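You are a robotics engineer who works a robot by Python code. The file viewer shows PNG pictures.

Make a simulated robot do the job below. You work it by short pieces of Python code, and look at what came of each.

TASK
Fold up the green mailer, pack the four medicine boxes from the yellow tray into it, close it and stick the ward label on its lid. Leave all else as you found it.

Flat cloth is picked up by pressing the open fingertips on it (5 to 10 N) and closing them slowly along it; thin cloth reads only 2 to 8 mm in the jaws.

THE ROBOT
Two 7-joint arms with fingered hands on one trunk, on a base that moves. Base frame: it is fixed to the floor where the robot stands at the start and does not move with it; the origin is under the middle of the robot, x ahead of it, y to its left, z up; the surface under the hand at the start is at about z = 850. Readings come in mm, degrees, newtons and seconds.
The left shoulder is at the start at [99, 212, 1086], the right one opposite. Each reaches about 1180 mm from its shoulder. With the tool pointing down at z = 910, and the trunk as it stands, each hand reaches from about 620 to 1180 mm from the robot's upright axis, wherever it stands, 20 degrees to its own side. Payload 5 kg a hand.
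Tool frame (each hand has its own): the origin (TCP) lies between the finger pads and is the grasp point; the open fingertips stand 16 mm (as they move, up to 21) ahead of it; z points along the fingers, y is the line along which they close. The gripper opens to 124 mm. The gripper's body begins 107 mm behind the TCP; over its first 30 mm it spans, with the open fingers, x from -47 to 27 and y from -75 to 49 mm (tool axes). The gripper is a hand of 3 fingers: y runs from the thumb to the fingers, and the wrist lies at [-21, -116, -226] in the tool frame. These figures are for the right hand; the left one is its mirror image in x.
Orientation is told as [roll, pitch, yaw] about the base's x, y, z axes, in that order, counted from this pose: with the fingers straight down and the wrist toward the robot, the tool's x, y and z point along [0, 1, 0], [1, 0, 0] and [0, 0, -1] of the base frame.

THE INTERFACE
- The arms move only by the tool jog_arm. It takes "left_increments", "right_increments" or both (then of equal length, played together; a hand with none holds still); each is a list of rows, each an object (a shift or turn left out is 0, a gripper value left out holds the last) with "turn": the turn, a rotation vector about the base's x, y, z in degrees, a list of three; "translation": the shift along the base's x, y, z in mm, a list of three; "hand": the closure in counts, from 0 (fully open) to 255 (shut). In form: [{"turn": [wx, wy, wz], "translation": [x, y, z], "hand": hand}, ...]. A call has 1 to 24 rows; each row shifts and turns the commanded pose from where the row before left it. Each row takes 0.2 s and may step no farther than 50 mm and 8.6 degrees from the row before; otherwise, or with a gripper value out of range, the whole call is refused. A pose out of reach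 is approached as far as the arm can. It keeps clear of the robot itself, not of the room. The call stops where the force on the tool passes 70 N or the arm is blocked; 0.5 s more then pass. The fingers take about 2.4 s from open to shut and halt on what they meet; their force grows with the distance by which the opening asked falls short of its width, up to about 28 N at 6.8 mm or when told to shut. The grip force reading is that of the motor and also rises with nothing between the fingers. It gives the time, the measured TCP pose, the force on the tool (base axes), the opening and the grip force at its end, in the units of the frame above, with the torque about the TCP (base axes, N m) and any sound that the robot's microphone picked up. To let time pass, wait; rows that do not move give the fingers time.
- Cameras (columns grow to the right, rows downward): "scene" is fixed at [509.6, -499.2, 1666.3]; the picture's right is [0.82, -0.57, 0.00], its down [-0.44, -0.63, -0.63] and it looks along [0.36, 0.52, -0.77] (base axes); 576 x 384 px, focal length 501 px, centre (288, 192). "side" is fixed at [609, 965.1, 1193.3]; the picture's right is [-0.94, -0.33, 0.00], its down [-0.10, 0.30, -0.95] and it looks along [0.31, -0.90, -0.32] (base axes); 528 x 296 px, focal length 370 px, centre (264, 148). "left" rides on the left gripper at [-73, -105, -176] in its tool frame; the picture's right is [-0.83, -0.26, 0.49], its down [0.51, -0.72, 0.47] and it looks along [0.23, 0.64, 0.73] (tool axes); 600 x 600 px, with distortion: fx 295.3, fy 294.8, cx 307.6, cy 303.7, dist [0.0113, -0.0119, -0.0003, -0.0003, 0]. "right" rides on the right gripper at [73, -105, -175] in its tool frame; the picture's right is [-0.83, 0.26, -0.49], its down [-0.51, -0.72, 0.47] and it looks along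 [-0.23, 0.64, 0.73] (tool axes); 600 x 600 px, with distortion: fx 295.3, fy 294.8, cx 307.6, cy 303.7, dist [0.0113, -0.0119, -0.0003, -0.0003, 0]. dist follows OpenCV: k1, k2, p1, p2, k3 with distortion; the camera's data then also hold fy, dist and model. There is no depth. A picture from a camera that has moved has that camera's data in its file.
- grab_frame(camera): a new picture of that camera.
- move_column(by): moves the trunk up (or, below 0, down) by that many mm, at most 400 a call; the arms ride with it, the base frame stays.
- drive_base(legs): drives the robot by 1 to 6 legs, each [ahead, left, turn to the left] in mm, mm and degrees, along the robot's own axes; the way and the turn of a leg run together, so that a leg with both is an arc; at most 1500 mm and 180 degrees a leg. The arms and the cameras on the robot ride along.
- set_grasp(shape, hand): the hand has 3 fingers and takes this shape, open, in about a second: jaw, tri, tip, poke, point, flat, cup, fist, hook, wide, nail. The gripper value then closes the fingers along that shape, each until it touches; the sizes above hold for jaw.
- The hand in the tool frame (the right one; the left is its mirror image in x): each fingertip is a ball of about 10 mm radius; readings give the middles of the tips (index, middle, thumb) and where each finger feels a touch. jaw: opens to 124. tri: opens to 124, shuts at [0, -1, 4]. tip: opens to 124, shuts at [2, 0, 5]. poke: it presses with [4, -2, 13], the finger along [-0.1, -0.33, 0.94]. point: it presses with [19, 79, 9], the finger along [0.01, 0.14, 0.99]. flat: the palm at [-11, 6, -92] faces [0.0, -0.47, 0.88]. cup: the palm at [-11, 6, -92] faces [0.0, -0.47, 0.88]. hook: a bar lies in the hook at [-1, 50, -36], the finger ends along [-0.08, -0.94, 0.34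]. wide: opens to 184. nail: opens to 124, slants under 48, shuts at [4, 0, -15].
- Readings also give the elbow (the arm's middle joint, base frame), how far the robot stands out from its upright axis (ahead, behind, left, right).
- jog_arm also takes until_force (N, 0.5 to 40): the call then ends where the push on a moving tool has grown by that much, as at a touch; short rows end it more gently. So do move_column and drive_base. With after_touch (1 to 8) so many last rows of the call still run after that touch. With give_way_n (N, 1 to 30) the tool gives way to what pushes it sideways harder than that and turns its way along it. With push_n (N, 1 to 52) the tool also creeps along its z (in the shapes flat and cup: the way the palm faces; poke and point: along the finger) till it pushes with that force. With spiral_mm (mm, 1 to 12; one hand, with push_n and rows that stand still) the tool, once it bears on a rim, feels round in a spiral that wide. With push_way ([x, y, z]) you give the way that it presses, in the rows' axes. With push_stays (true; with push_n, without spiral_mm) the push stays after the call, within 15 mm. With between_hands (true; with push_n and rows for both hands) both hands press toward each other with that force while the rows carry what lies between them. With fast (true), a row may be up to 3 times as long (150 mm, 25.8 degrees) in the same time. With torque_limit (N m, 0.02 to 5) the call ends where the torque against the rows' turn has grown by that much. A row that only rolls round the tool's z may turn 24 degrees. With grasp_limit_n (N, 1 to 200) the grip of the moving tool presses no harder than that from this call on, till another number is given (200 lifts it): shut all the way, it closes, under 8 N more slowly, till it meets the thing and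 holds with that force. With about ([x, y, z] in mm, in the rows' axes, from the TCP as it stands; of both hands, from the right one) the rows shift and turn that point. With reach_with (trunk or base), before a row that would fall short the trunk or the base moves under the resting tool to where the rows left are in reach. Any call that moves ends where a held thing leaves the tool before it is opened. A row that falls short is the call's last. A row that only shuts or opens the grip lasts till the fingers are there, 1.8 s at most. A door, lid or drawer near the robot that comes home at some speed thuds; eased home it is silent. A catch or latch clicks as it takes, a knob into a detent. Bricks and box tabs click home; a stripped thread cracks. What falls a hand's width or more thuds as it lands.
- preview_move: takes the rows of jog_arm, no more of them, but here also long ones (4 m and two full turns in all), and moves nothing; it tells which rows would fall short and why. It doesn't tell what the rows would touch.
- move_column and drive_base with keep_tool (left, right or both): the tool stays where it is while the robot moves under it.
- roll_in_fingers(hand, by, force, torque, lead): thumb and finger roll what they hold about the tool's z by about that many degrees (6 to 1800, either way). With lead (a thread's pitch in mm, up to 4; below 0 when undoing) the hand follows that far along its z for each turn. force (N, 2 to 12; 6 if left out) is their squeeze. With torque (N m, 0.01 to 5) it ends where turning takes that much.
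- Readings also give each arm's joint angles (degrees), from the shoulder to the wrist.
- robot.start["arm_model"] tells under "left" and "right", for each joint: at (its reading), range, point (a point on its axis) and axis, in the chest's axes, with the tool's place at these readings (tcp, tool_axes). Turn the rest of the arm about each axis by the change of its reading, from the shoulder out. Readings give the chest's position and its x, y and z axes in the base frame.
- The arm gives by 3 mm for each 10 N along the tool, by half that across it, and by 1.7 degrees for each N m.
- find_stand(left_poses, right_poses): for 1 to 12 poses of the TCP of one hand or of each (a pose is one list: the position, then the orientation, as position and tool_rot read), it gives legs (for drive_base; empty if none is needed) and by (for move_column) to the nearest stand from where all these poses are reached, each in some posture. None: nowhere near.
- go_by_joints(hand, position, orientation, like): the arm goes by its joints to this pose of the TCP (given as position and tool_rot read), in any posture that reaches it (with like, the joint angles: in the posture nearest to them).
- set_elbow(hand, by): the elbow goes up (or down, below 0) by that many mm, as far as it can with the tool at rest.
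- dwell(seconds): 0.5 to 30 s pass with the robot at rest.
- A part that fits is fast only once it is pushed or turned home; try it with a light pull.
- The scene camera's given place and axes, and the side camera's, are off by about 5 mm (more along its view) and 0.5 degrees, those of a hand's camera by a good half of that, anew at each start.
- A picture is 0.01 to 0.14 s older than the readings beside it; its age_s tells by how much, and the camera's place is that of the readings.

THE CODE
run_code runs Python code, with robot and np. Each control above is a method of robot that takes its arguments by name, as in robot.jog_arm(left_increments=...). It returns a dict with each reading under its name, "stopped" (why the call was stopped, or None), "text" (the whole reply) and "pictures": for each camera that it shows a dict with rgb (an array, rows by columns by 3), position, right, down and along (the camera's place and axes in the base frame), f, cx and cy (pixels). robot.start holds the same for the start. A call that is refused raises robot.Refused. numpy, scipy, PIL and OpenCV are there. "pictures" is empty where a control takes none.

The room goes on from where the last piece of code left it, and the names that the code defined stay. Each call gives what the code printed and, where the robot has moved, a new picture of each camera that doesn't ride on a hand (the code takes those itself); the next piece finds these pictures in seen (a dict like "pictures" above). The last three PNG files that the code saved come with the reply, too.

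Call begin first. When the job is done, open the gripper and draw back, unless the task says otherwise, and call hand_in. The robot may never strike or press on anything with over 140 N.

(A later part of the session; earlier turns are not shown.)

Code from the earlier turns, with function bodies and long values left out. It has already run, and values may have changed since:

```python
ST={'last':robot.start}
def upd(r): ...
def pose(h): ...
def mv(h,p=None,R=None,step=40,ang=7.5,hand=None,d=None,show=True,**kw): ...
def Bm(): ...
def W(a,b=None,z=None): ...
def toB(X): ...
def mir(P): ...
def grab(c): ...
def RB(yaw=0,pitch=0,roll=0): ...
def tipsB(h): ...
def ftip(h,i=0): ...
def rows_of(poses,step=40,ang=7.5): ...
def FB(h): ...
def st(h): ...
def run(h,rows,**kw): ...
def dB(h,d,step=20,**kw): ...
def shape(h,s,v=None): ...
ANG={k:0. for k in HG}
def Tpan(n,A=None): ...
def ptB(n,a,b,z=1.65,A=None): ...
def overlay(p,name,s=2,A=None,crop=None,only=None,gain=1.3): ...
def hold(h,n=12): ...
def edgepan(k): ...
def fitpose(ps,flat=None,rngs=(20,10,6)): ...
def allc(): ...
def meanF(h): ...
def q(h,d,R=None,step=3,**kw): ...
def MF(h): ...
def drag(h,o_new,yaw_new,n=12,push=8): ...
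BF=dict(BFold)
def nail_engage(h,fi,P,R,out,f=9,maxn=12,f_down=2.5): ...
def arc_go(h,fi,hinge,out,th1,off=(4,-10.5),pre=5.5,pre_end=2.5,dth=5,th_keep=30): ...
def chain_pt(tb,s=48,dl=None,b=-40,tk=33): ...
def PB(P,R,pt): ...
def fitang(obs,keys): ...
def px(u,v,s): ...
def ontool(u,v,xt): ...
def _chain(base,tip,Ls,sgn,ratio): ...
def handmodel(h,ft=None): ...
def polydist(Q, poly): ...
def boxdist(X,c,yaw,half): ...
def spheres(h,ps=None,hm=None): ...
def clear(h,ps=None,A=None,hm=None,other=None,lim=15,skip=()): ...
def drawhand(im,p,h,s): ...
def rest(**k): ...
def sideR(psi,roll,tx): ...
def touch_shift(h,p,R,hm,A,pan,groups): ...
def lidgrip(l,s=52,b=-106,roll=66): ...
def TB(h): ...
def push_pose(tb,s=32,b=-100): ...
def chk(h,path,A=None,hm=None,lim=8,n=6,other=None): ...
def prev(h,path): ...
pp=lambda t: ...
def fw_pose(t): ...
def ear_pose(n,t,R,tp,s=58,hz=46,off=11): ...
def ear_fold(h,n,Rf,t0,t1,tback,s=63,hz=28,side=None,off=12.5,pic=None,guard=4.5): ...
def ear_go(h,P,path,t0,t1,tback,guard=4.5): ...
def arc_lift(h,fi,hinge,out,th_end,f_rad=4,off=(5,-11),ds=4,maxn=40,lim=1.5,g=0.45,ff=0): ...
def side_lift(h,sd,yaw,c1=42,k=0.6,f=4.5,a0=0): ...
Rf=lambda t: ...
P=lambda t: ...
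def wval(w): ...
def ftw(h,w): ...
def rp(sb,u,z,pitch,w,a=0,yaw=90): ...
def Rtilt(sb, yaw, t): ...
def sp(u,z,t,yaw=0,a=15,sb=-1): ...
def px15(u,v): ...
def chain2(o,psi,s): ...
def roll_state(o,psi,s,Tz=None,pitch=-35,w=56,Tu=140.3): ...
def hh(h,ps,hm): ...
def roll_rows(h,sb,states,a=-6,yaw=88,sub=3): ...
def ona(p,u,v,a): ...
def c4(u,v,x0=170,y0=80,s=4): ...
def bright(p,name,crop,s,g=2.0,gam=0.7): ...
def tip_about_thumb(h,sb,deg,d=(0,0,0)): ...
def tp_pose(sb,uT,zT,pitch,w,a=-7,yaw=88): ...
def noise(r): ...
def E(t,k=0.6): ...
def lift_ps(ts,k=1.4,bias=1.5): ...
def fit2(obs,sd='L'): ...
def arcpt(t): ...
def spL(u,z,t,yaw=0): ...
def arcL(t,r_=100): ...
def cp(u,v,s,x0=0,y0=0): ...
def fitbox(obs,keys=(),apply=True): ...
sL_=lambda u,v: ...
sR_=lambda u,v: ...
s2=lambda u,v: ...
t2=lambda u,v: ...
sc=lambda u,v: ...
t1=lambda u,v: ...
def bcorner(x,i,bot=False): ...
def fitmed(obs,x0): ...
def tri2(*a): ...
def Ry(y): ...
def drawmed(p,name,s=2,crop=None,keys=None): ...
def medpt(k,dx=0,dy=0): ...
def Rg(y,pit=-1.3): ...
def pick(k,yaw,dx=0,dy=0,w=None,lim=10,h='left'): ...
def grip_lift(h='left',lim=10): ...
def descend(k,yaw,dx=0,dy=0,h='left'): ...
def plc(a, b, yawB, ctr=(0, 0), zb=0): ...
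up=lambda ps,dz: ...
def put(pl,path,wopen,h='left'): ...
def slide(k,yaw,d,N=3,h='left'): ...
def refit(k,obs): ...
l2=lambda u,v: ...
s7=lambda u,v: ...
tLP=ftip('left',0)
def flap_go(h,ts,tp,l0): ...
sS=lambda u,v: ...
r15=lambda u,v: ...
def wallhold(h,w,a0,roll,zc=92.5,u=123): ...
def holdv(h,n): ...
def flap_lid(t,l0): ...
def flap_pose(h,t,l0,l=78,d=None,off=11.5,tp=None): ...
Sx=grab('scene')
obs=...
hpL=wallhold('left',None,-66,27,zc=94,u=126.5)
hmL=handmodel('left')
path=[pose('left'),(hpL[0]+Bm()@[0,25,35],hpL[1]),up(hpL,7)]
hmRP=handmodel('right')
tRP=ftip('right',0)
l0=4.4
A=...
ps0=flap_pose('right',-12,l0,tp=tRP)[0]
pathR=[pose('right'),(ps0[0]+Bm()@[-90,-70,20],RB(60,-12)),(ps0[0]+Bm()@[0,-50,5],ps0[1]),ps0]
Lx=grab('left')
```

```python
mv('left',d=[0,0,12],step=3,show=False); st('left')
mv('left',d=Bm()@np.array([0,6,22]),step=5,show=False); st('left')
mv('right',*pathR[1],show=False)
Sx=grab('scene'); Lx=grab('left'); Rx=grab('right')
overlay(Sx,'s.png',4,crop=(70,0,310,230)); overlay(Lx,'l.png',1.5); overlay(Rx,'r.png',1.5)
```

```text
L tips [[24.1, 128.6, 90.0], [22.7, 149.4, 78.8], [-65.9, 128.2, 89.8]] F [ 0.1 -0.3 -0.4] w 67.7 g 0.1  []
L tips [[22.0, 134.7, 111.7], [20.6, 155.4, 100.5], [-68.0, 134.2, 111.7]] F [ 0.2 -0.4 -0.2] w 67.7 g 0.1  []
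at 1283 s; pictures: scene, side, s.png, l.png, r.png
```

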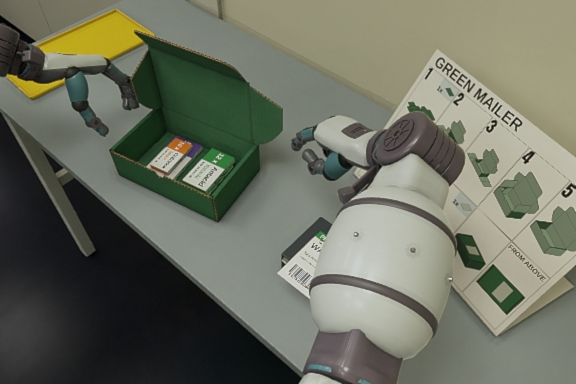

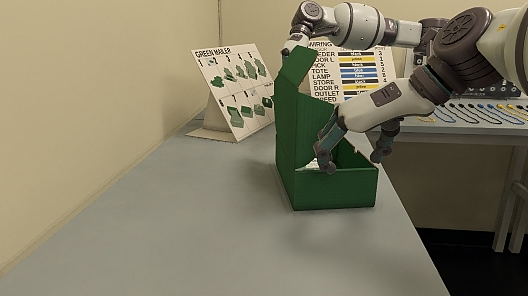

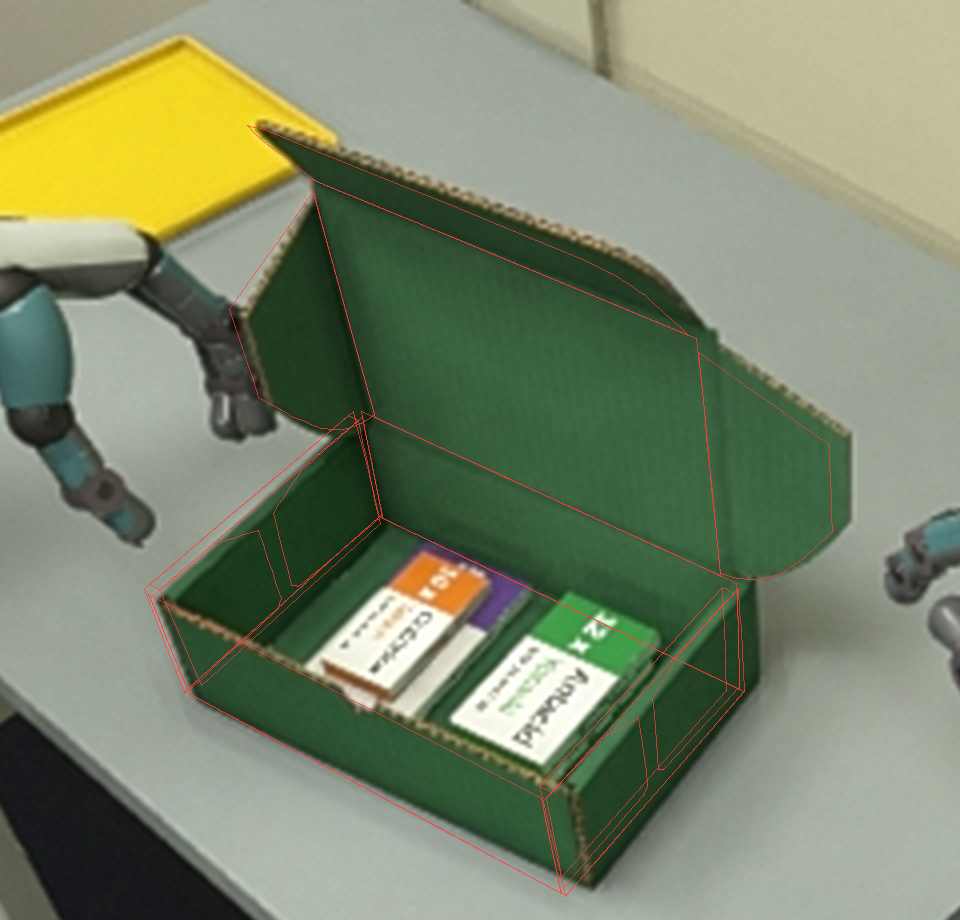

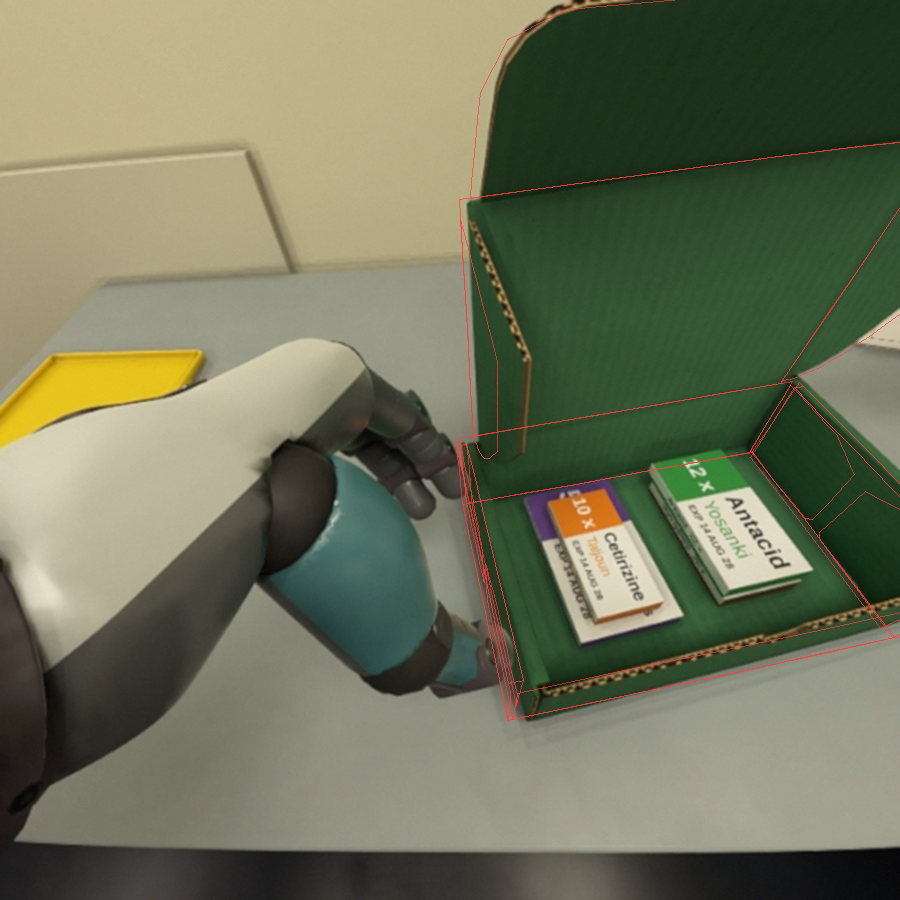

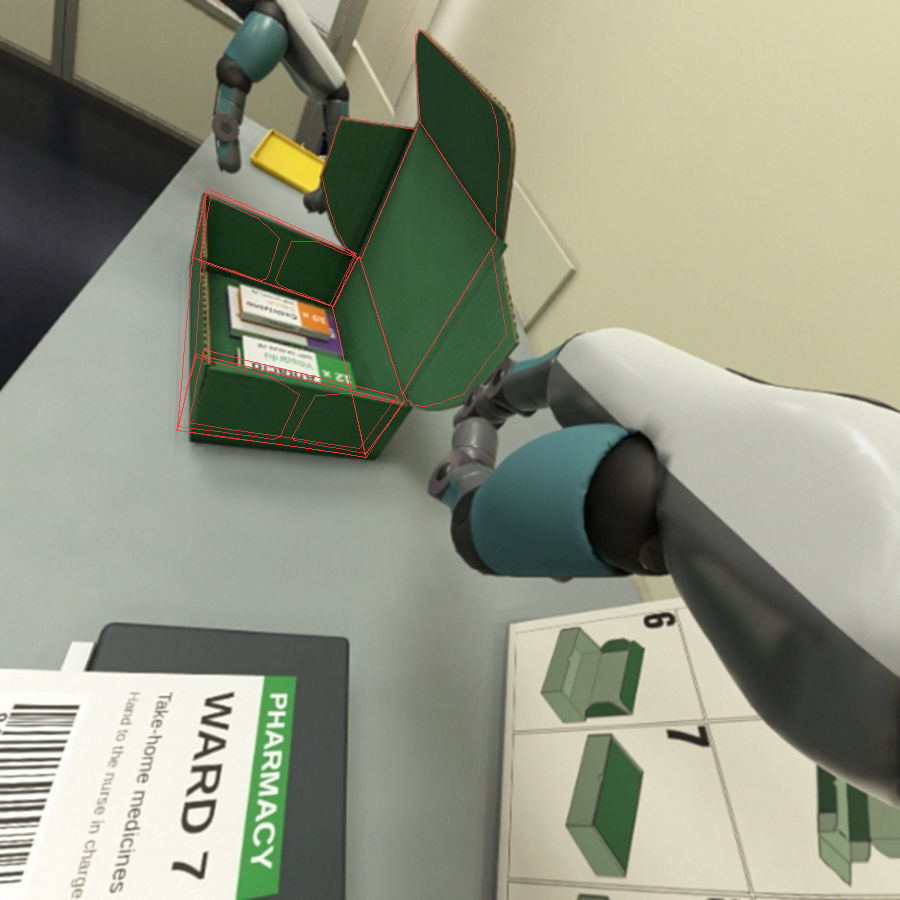

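```python
obs=[(Sx,sS(159,598),'oL',-80,206.5,0),(Sx,sS(198,700),'base',-80.5,128.5),(Sx,sS(244,314),'fL',283,184),(Sx,sS(268,402),'fL',227,184),(Sx,sS(849,434),'fR',283,-184),(Sx,sS(851,522),'fR',227,-184),(Sx,sS(716,329),'lid',314,-114.5),(Sx,sS(760,680),'base',80.5,-128.5),(Sx,sS(590,889),'base',-80.5,-128.5),
(Lx,r15(527,719),'base',-80.5,128.5),(Lx,r15(467,203),'lid',314,114.5),(Lx,r15(528,357),'fL',283,184),(Lx,r15(522,453),'fL',227,184),(Lx,r15(543,692),'front',-157,124.5),
(Rx,r15(190,440),'base',-80.5,-128.5),(Rx,r15(374,458),'base',80.5,-128.5),(Rx,r15(506,244),'lid',314,-114.5),(Rx,r15(343,118),'fL',283,184),(Rx,r15(205,192),'oL',-80,206.5,0)]
fitbox(obs,('lid','fL','fR','front'))
overlay(Lx,'l.png',1.5)
hpL=wallhold('left',None,-66,11,zc=93,u=122.5); hmL=handmodel('left')
for ld in (5,22): print(ld,{k:v for k,v in clear('left',hpL,rest(lid=ld),hmL,lim=12).items() if k[1] in('fL','lid','tuck')})
```

```text
[752.6 196.7  25.9   4.4  95.1   1.3  89.1] [-1.2 -0.  -0.9  0.4  0.6  1.1  1.7  1.  -0.4 -0.2 -0.4 -0.4 -0.5  0.2  0.4  0.3  1.3  1.  -1.6  1.9  0.8 -2.2 -0.1  1.  -0.9 -3.1 -1.7  0.3 -0.   2.1  1.4
  2.1  1.3  1.  -1.   1.5 -0.6 -0.5]
5 {('idx2', 'fL'): 3.0, ('idx1', 'fL'): 8.0, ('idx3', 'fL'): 4.0}
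22 {('idx2', 'lid'): 11.0, ('idx1', 'lid'): 10.0, ('idx2', 'fL'): 2.0, ('idx1', 'fL'): 6.0, ('idx3', 'fL'): 2.0}
at 1283 s; pictures: l.png
```

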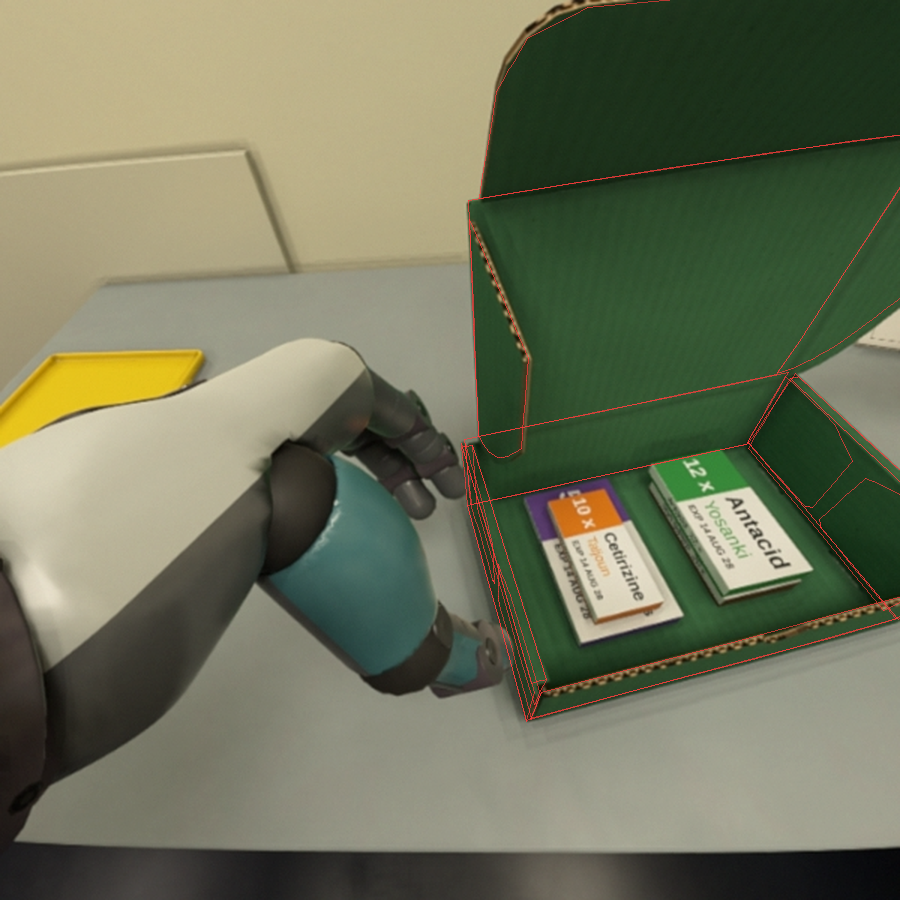

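```python
path=[pose('left'),(hpL[0]+Bm()@[0,8,22],hpL[1]),up(hpL,6)]; chk('left',path,lim=2)
for p_,R_ in path[1:]: mv('left',p_,R_,step=12,show=False)
dB('left',[0,0,-12],step=1.5,until_force=5); holdv('left',28)
upd(robot.dwell(seconds=1.5)); st('left')
l0=4.4; ps0=flap_pose('right',-12,l0,tp=tRP)[0]
pathR=[pose('right'),(ps0[0]+Bm()@[0,-50,5],ps0[1]),ps0]
chk('right',pathR,hm=hmRP,lim=6)
for p_,R_ in pathR[1:]: mv('right',p_,R_,step=20,show=False)
for ts in ([-5,3,8,14,20,26],[32,38,45]):
    r=flap_go('right',ts,tRP,l0)
    if r['stopped']: break
st('left')
A=flap_pose('right',45,l0,tp=tRP)[1]
Rx=grab('right'); Lx=grab('left'); overlay(Rx,'r.png',1.5,A=A); overlay(Lx,'l.png',1.5,A=A)
```

```text
L tips [[25.7, 123.2, 92.8], [24.5, 146.2, 87.6], [-64.3, 123.4, 93.0]] F [-0.1  0.3  0.1] w 67.7 g 0.0 STOP stopped in row 8 (left hand): the force on the tool changed by as much ['left_touch: [-, -, [2.0, -50.1, 15.1]]']
L tips [[24.1, 123.2, 91.5], [23.3, 147.4, 86.1], [-64.2, 123.3, 92.0]] F [ 1.   3.9 26.5] w 67.7 g 0.1  ['left_touch: [[-7.8, 46.4, 16.2], -, [0.9, -50.1, 14.9]]']
L tips [[24.1, 122.7, 91.2], [23.3, 147.0, 85.7], [-64.8, 123.7, 91.7]] F [ 1.2  2.7 25.6] w 67.2 g 0.1  ['left_touch: [[-7.7, 45.8, 15.3], -, [0.9, -49.1, 14.5]]']
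26 [  49.3 -179.2  151. ] [ 2.08 -0.04  0.38] None [[24.5, 83.4, 7.4], None, None]
45 [  30.5 -168.   143.3] [ 1.58 -2.16  0.3 ] None [[26.1, 85.1, 7.7], None, None]
L tips [[21.5, 121.0, 92.4], [22.1, 145.7, 87.8], [-63.0, 123.0, 92.8]] F [-1.7  2.9 27.9] w 65.6 g 0.1  ['left_touch: [[-8.0, 42.9, 15.6], -, [1.0, -48.6, 14.9]]', 'right_touch: [[26.1, 85.1, 7.7], -, -]']
at 1299 s; pictures: scene, side, r.png, l.png
```

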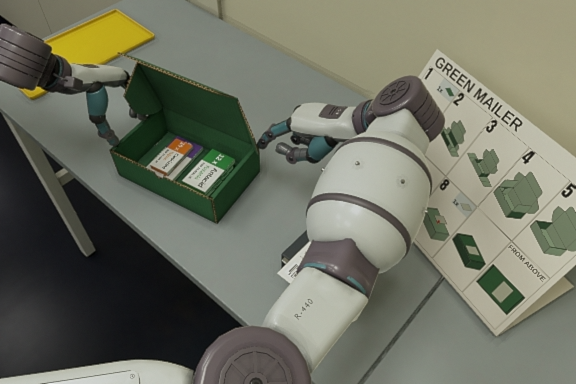

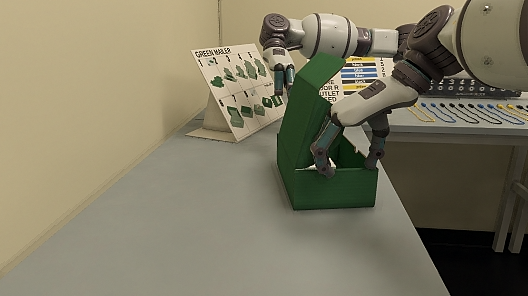

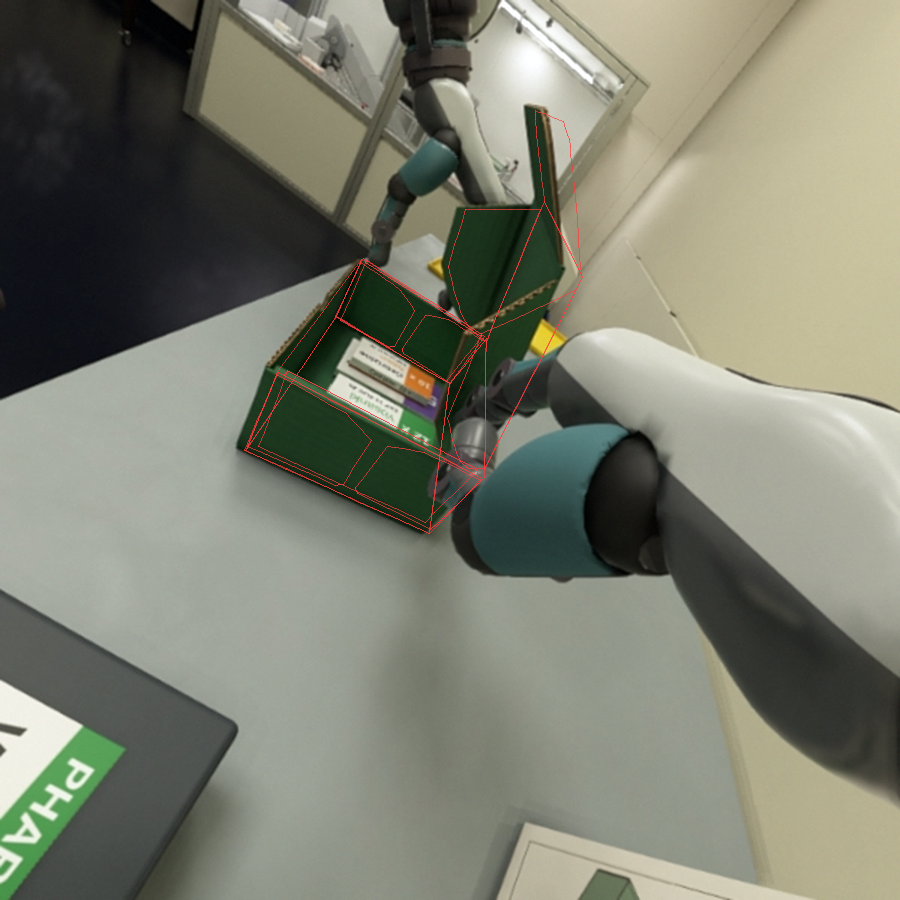

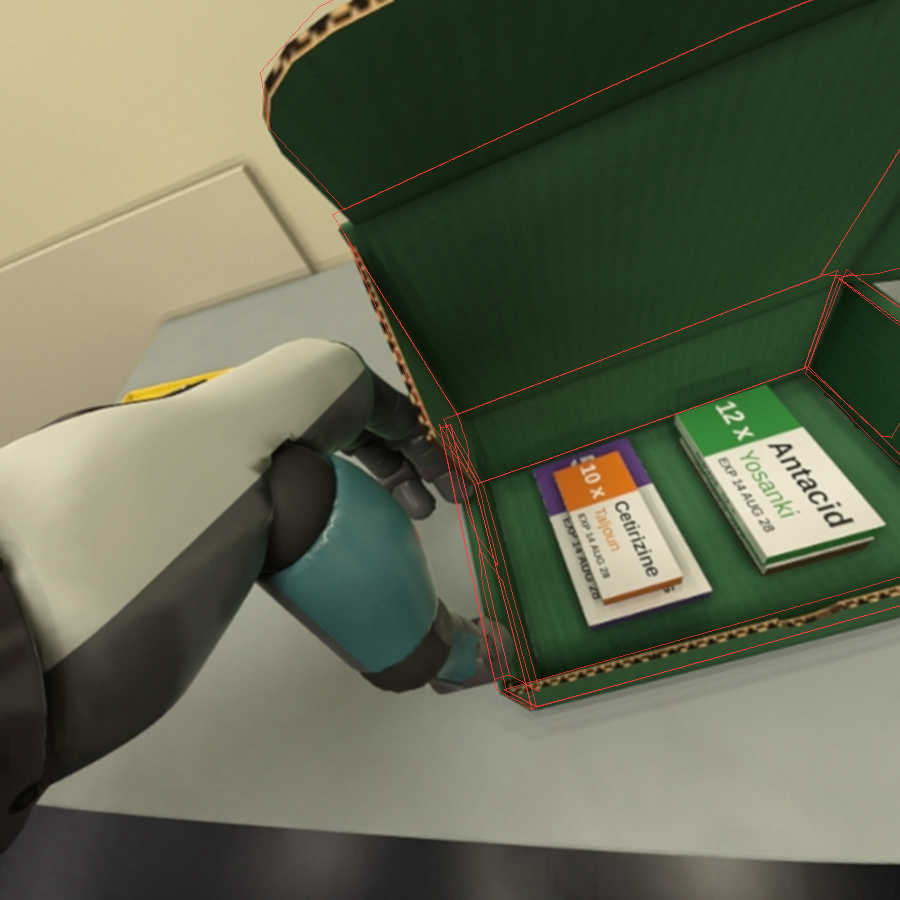

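```python
BF['yaw']-=0.8; BF['o']=BF['o']+Bm()@[-1.7,0,0]
for ts in ([52,58,64,70],[77,84,90,97],[103,109,115],[121,126,131]):
    r=flap_go('right',ts,tRP,l0)
    if r['stopped']: break
A=flap_pose('right',131,l0,tp=tRP)[1]
Lx=grab('left'); overlay(Lx,'l0.png',1.5,A=A)
flap_go('right',[124,115,106,97,88,80,72],tRP,l0)
dB('right',[-15,-50,10],step=12); st('left')
A=rest(fR=90,lid=4)
Sx=grab('scene'); Rx=grab('right'); Lx=grab('left'); overlay(Sx,'s.png',4,A=A,crop=(70,0,310,230)); overlay(Lx,'l.png',1.5,A=A)
```

```text
70 [  14.9 -150.1  142.7] [ 1.46 -1.55 -0.15] None [[25.6, 85.1, 8.1], None, None]
97 [  18.5 -123.4  149.2] [ 0.42 -1.98 -0.13] None [[13.5, 86.6, 6.4], None, None]
115 [  28.2 -103.8  155.1] [-0.05 -2.44 -0.17] None [[15.0, 87.0, 6.6], None, None]
131 [ 40.3 -90.9 158.7] [-1.63 -1.82  1.18] None [[14.1, 84.3, 7.6], None, None]
72 [  16.8 -149.8  140.9] [-0.26 -0.1  -0.06] None None
R tips [[0.7, -198.8, 151.6], [21.7, -301.1, 198.2], [-8.7, -243.8, 173.8]] F [-0.6  0.5 -0.7] w 119.1 g 0.0  ['left_touch: [[-9.3, 45.4, 15.8], -, [0.3, -50.2, 14.8]]']
L tips [[22.6, 122.1, 92.4], [21.6, 146.5, 87.7], [-63.2, 122.3, 92.8]] F [-0.7  2.3 29.4] w 66.8 g 0.7  ['left_touch: [[-9.3, 45.4, 15.8], -, [0.3, -50.2, 14.8]]']
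at 1313 s; pictures: scene, side, l0.png, s.png, l.png
```

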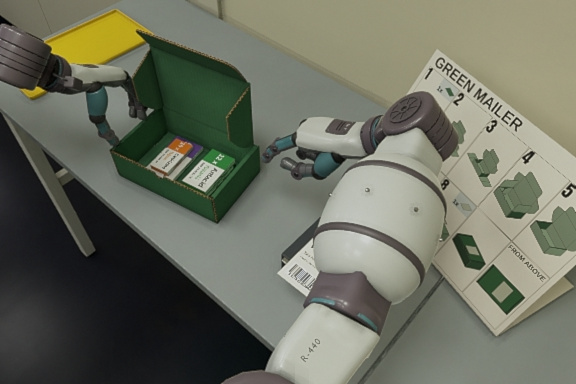

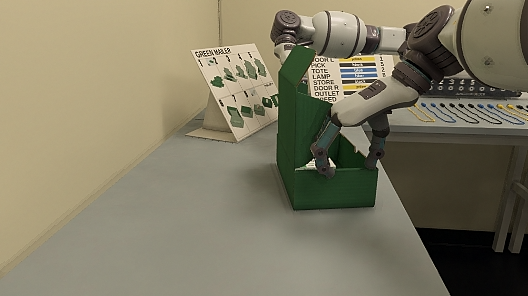

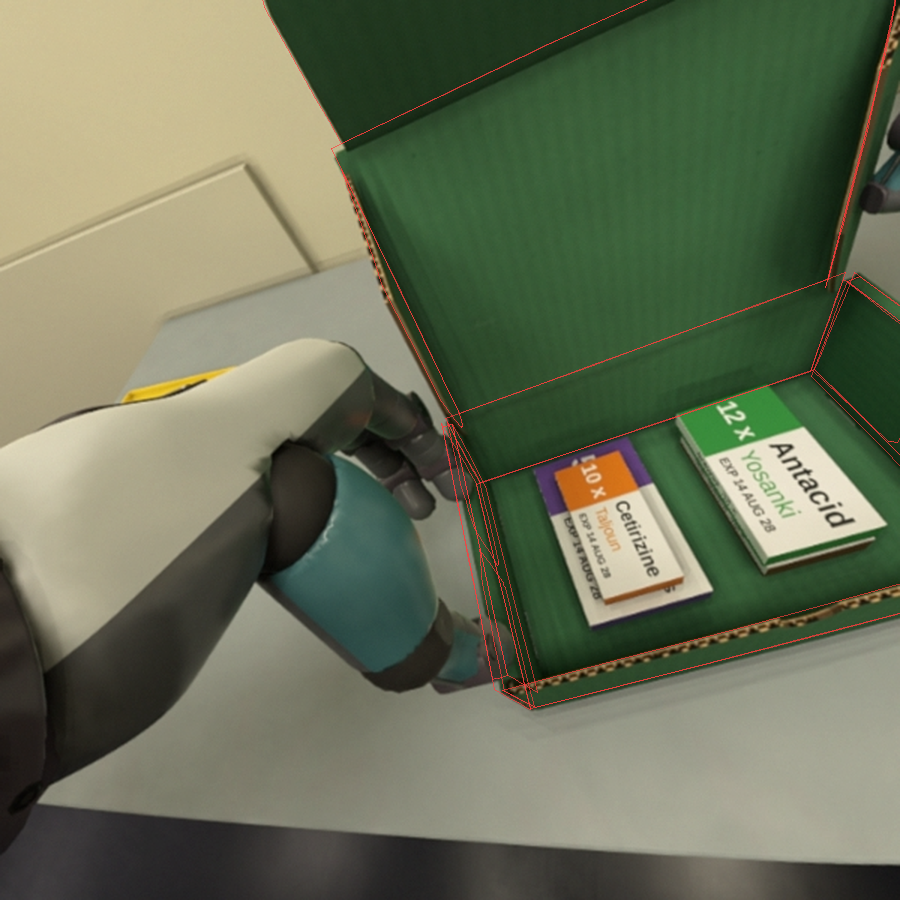

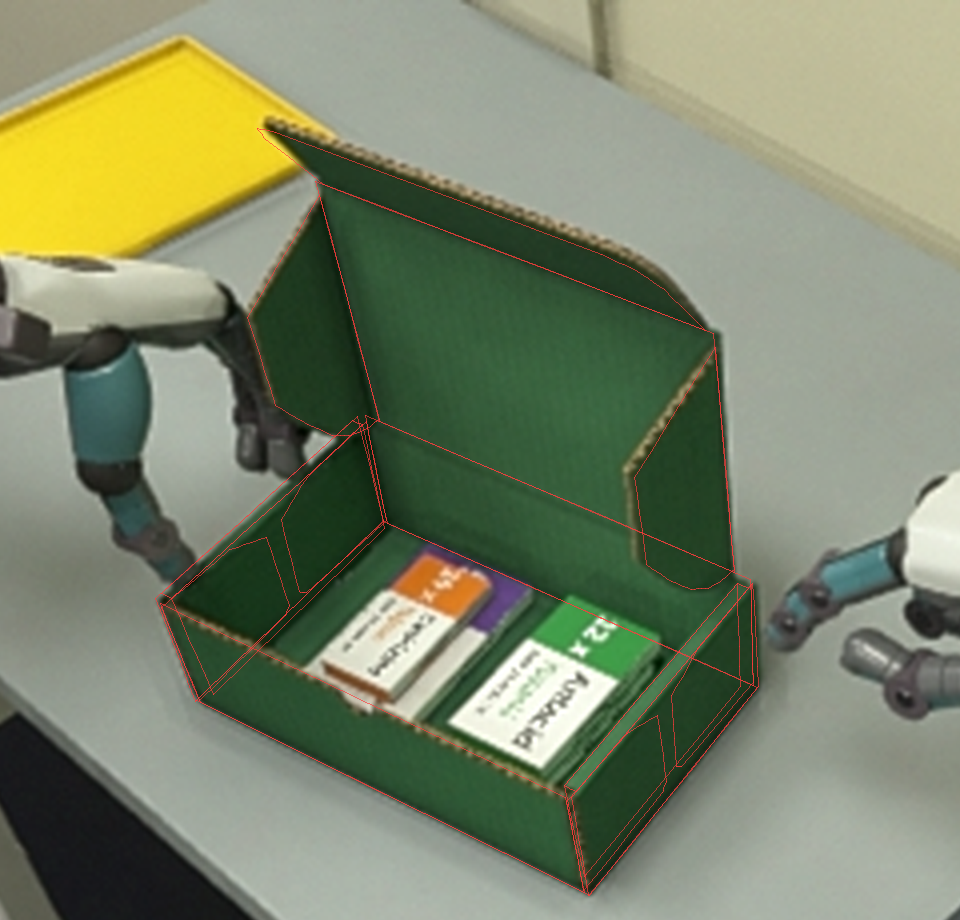

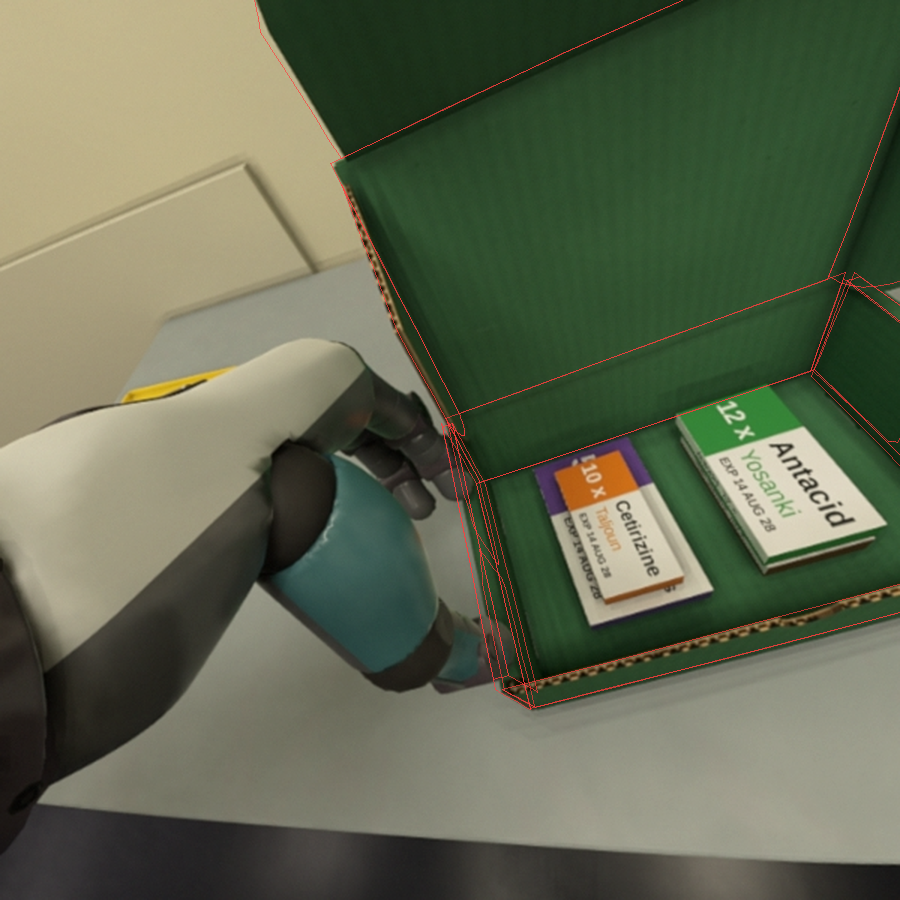

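```python
ANG.update(fR=94,lid=4,tuck=31)
def e2_(t): return np.array([np.cos(np.radians(t)),np.sin(np.radians(t))])
def lidA(th,tau,back=None):
    back=ANG['back'] if back is None else back
    return rest(back=back,lid=180-back-th,tuck=tau)
def tuck_pinch(th,tau,pit,s=60,b=-50):
    A=lidA(th,tau); return PB(ptB('tuck',314+s,b,1.65,A),RB(0,pit),[0,0,4]),A
hmR30=handmodel('right',ftw('right',26)); hmR0=handmodel('right',ftw('right',2))
TP=[(88.5,31,-28),(88,45,-36),(89,60,-44),(91,75,-52),(93,88,-58),(95,100,-63)]
for x in TP:
    ps,A=tuck_pinch(*x); print(x,toB(ps[0]),hh('right',ps,hmR0),{k:v for k,v in clear('right',ps,A,hmR0,lim=15).items() if k[1]!='tuck'})
ps0=tuck_pinch(*TP[0])[0]; pre_=(ps0[0]-ps0[1][:,2]*45,ps0[1])
pathR=[pose('right'),(W([-60,-260,260]),RB(50,-14)),(W([-60,-150,340]),RB(10,-25)),pre_]
chk('right',pathR,hm=hmR30,lim=15); chk('right',pathR[:2],hm=hmRP,lim=15); prev('right',pathR+[tuck_pinch(*x)[0] for x in TP])
```

```text
(88.5, 31, -28) [ 44.72 -50.   290.16] (72, np.str_('cam'), np.str_('cam')) {}
(88, 45, -36) [ 31.25 -50.   280.14] (49, np.str_('cam'), np.str_('cam')) {}
(89, 60, -44) [ 24.95 -50.   268.02] (36, np.str_('cam'), np.str_('cam')) {}
(91, 75, -52) [ 24.82 -50.   255.05] (36, np.str_('cam'), np.str_('cam')) {}
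(93, 88, -58) [ 27.92 -50.   243.21] (46, np.str_('cam'), np.str_('cam')) {}
(95, 100, -63) [ 33.18 -50.   232.07] (61, np.str_('cam'), np.str_('cam')) {}
every row is in reach
at 1313 s; pictures: scene, side
```

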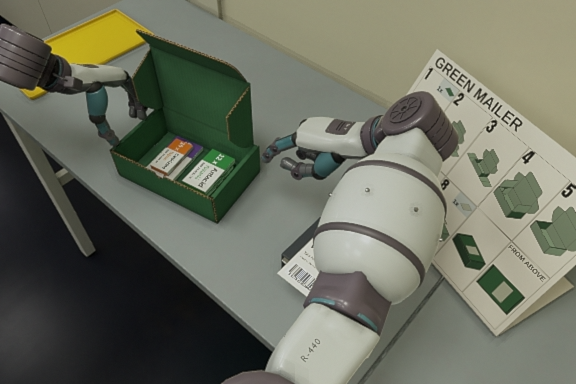

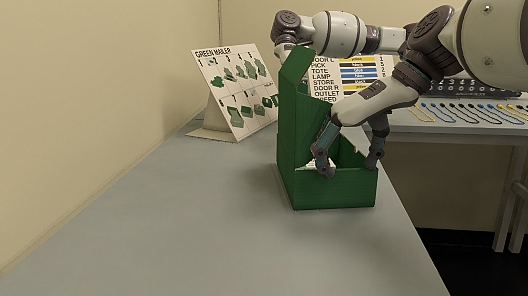

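```python
mv('right',*pathR[1],show=False); shape('right','jaw',wval(26))
for p_,R_ in pathR[2:]: mv('right',p_,R_,step=25,show=False)
st('right'); st('left'); print(ST['last']['right_elbow'],ST['last']['right_joint angles'])
Rx=grab('right'); Dx=grab('side'); overlay(Rx,'r.png',1.5); overlay(Dx,'d.png',4,crop=(240,10,420,230))
```

```text
R tips [[45.4, -42.8, 336.3], [45.1, -66.4, 336.5], [5.3, -49.9, 316.4]] F [ 1.  -0.5 -0.2] w 24.8 g 0.1  ['left_touch: [[-9.3, 45.8, 15.9], -, [0.0, -49.1, 14.5]]']
L tips [[22.8, 121.8, 91.8], [21.1, 146.5, 87.2], [-64.4, 122.1, 92.1]] F [ 0.6  3.  28.3] w 66.8 g 0.3  ['left_touch: [[-9.3, 45.8, 15.9], -, [0.0, -49.1, 14.5]]']
[570.5, -372.4, 1205.5] [119.3, 46.9, -72.5, 120.0, 40.5, -73.5, 64.2]
at 1321 s; pictures: scene, side, r.png, d.png
```

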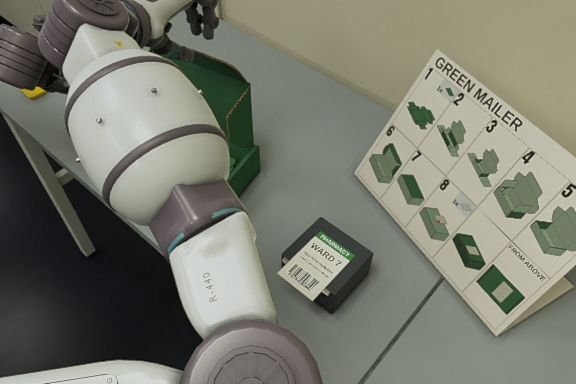

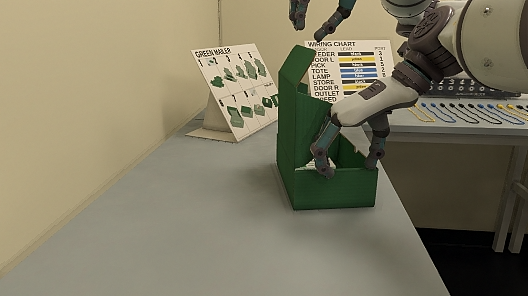

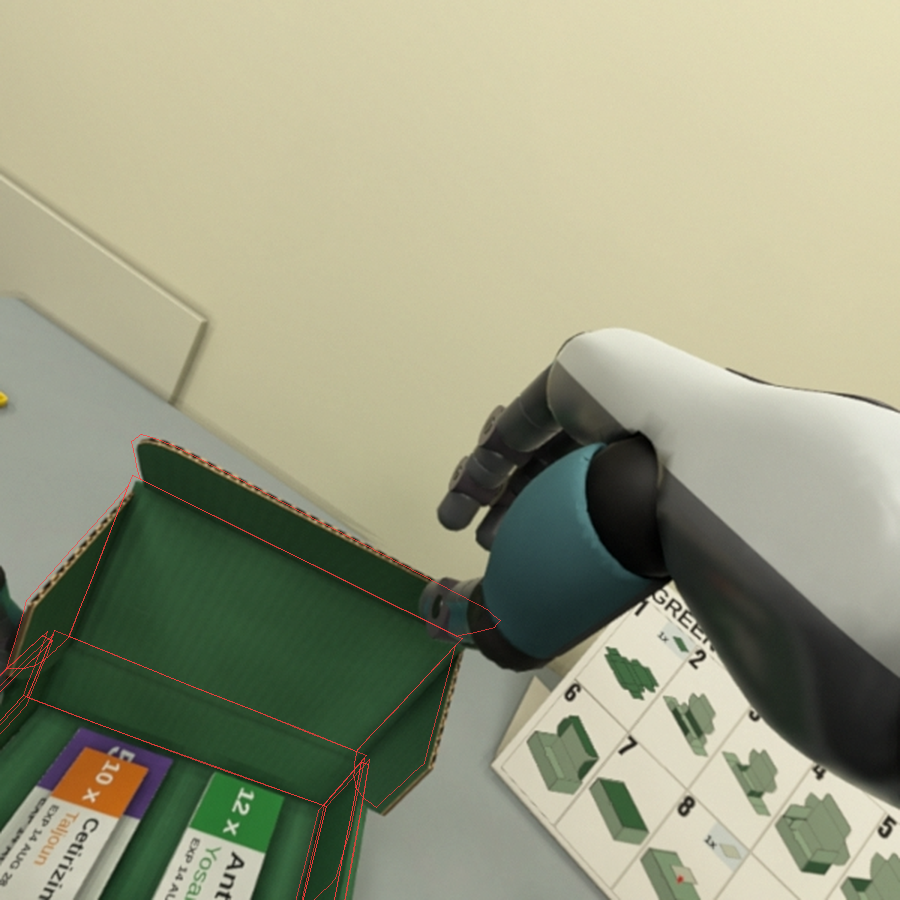

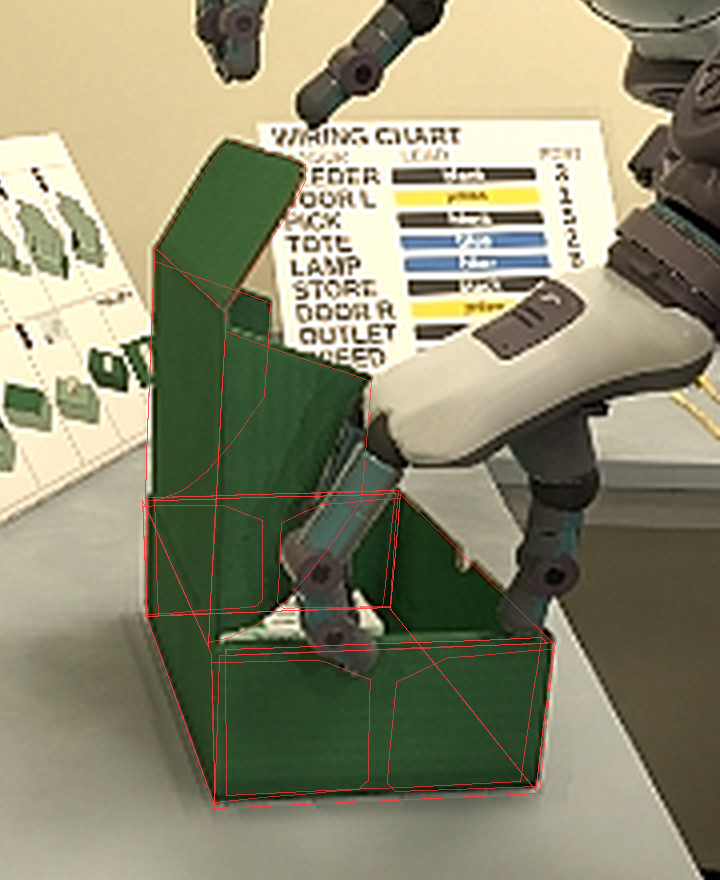

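```python
BF['o']=BF['o']+Bm()@[0,-2,0]
ps0=tuck_pinch(*TP[0],s=58)[0]
mv('right',*ps0,step=10,show=False)
r=upd(robot.jog_arm(right_increments=[{'hand':255}]+[{}]*3,grasp_limit_n=10)); st('right'); print(MF('right'))
for x in TP[1:]:
    ps,A=tuck_pinch(*x,s=58)
    r=run('right',rows_of([pose('right'),ps],step=5,ang=2.5)+[{}]*3,until_force=12); l=ST['last']; print(x,MF('right'),l['right_width'],l['right_grasp_force'],l.get('right_touch'),r['stopped'])
    if r['stopped']: break
st('left')
Rx=grab('right'); Dx=grab('side'); overlay(Rx,'r.png',1.5,A=A); overlay(Dx,'d.png',4,A=A,crop=(240,10,420,230))
```

```text
R tips [[54.6, -40.7, 287.0], [56.3, -64.4, 288.3], [37.2, -48.5, 279.5]] F [ 0.4  0.9 -0.6] w 0.0 g 9.8  ['left_touch: [[-8.8, 45.6, 15.9], -, [-0.1, -49.2, 15.3]]', 'right_touch: [[7.3, -1.1, 6.1], [-16.2, -0.8, 4.7], [-1.0, -5.1, 3.0]]']
[0.21 0.18 0.45]
(88, 45, -36) [-0.68  1.87  4.57] 0.0 10.6 [[8.6, -0.4, 6.2], [-16.0, -0.4, 4.6], [0.2, -4.0, 2.1]] None
(89, 60, -44) [-1.5   3.91  7.98] 0.0 10.0 [[8.4, 0.8, 6.9], [-16.2, 1.2, 7.4], [1.6, -3.6, 1.5]] None
(91, 75, -52) [-1.41  4.57  8.08] 0.0 9.9 [[8.1, 0.8, 8.0], [-15.9, 0.9, 7.0], [0.0, -5.5, -2.3]] None
(93, 88, -58) [-0.76  8.15  9.87] 0.1 9.9 [[7.8, 2.5, 7.8], [-19.6, 4.2, 12.2], [1.3, -7.7, -7.7]] None
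(95, 100, -63) [-0.67  7.28 10.86] 0.2 9.8 [[7.4, 3.5, 8.2], [-20.8, 6.5, 14.5], [1.3, -9.4, -6.3]] None
L tips [[22.7, 125.1, 90.8], [20.5, 149.3, 86.4], [-63.9, 124.0, 91.4]] F [ 1.7  1.7 26.8] w 66.7 g 0.7  ['left_touch: [[-10.2, 45.9, 16.8], -, [-0.4, -49.0, 15.2]]', 'right_touch: [[7.4, 3.5, 8.2], [-20.8, 6.5, 14.5], [1.3, -9.4, -6.3]]']
at 1333 s; pictures: scene, side, r.png, d.png
```

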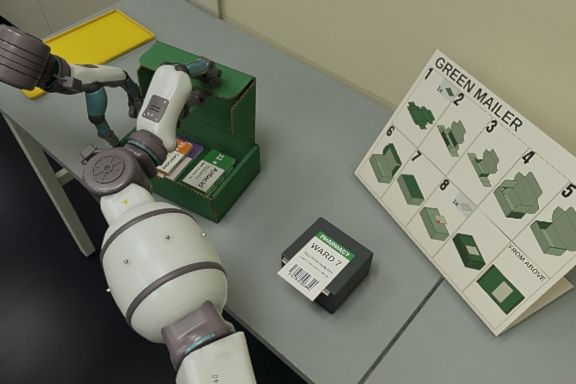

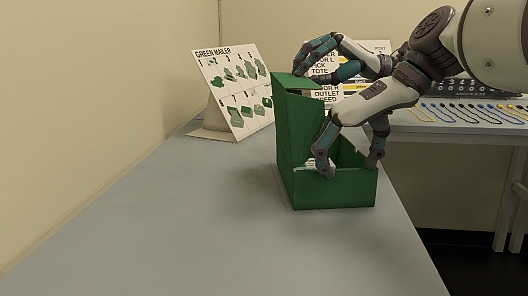

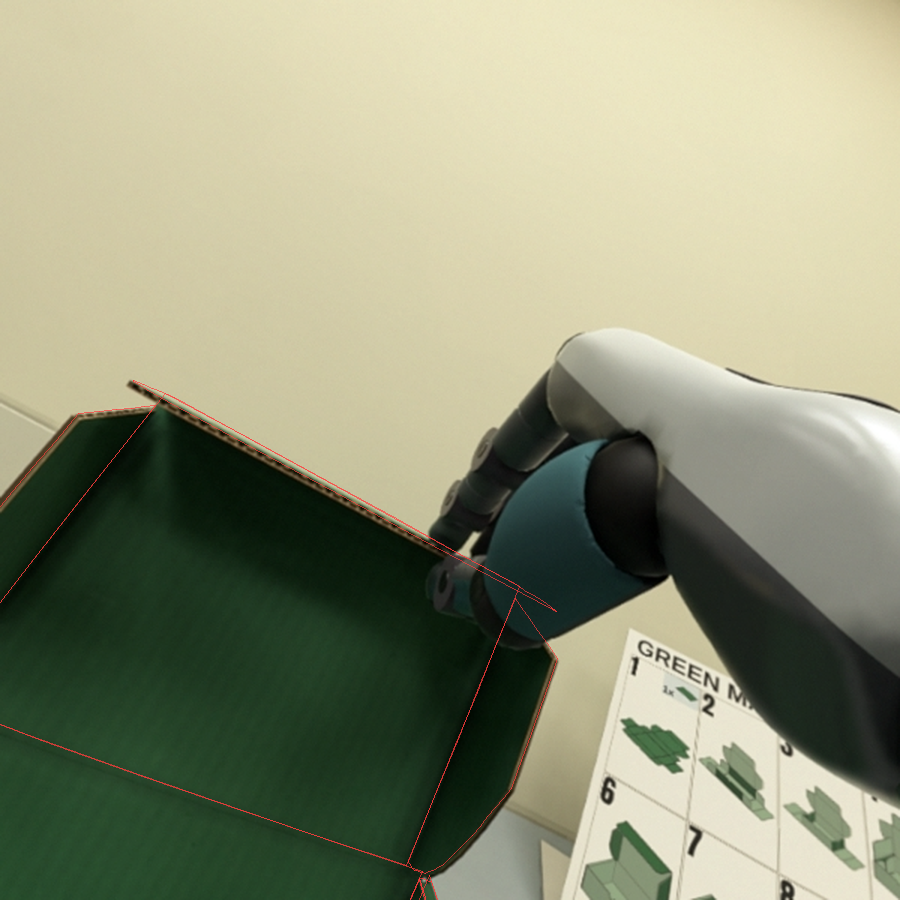

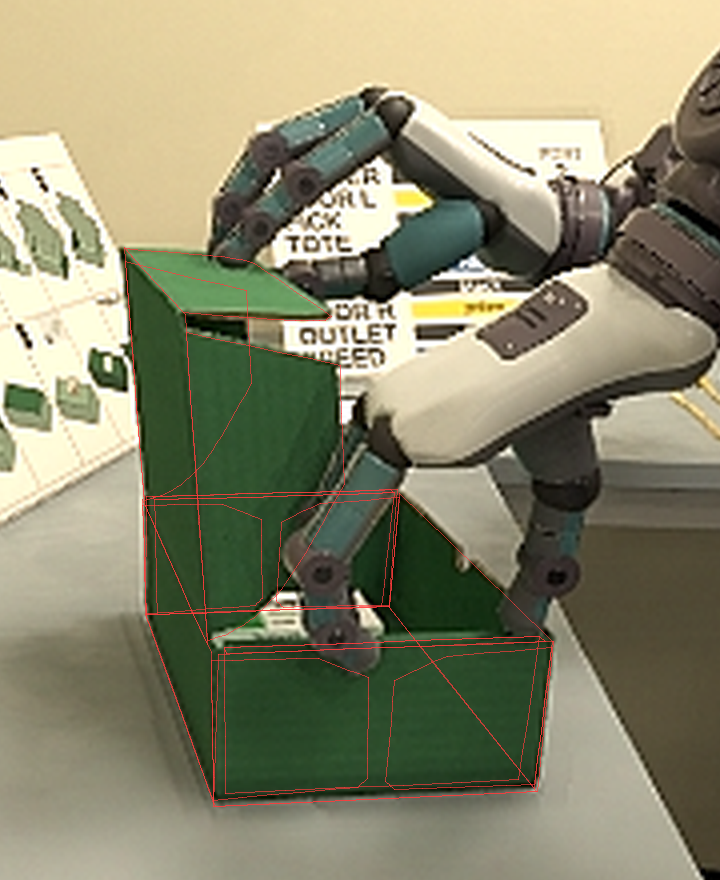

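```python
for x in [(92,88,-60),(90,76,-56),(88,68,-54)]:
    ps,A=tuck_pinch(*x,s=58,b=-49)
    r=run('right',rows_of([pose('right'),ps],step=5,ang=2.5)+[{}]*3); l=ST['last']; print(x,MF('right'),r['stopped'])
r=upd(robot.jog_arm(right_increments=[{'hand':wval(26)}]+[{}]*2,grasp_limit_n=200))
p0,Ra=pose('right'); mv('right',p0-Ra[:,2]*25+Bm()@[-22,0,0],step=10,show=False); st('right'); st('left')
A=lidA(87,68)
Rx=grab('right'); Dx=grab('side'); Lx=grab('left'); overlay(Rx,'r.png',1.5,A=A); overlay(Dx,'d.png',4,A=A,crop=(240,10,420,230)); overlay(Lx,'l.png',1.5,A=A)
```

```text
(92, 88, -60) [-0.43  6.29  6.25] None
(90, 76, -56) [-0.2   4.45  3.16] None
(88, 68, -54) [-0.28  3.12  1.76] None
R tips [[-3.0, -44.6, 286.8], [-4.0, -66.8, 286.2], [-32.5, -51.0, 249.5]] F [ 0.6  0.9 -0.3] w 27.0 g 0.0  ['left_touch: [[-9.0, 44.6, 16.1], -, [0.8, -49.0, 15.0]]']
L tips [[22.3, 124.6, 91.3], [21.1, 148.9, 86.5], [-64.4, 124.4, 91.3]] F [ 0.4  3.1 28.8] w 67.1 g 1.1  ['left_touch: [[-9.0, 44.6, 16.1], -, [0.8, -49.0, 15.0]]']
at 1340 s; pictures: scene, side, r.png, d.png, l.png
```

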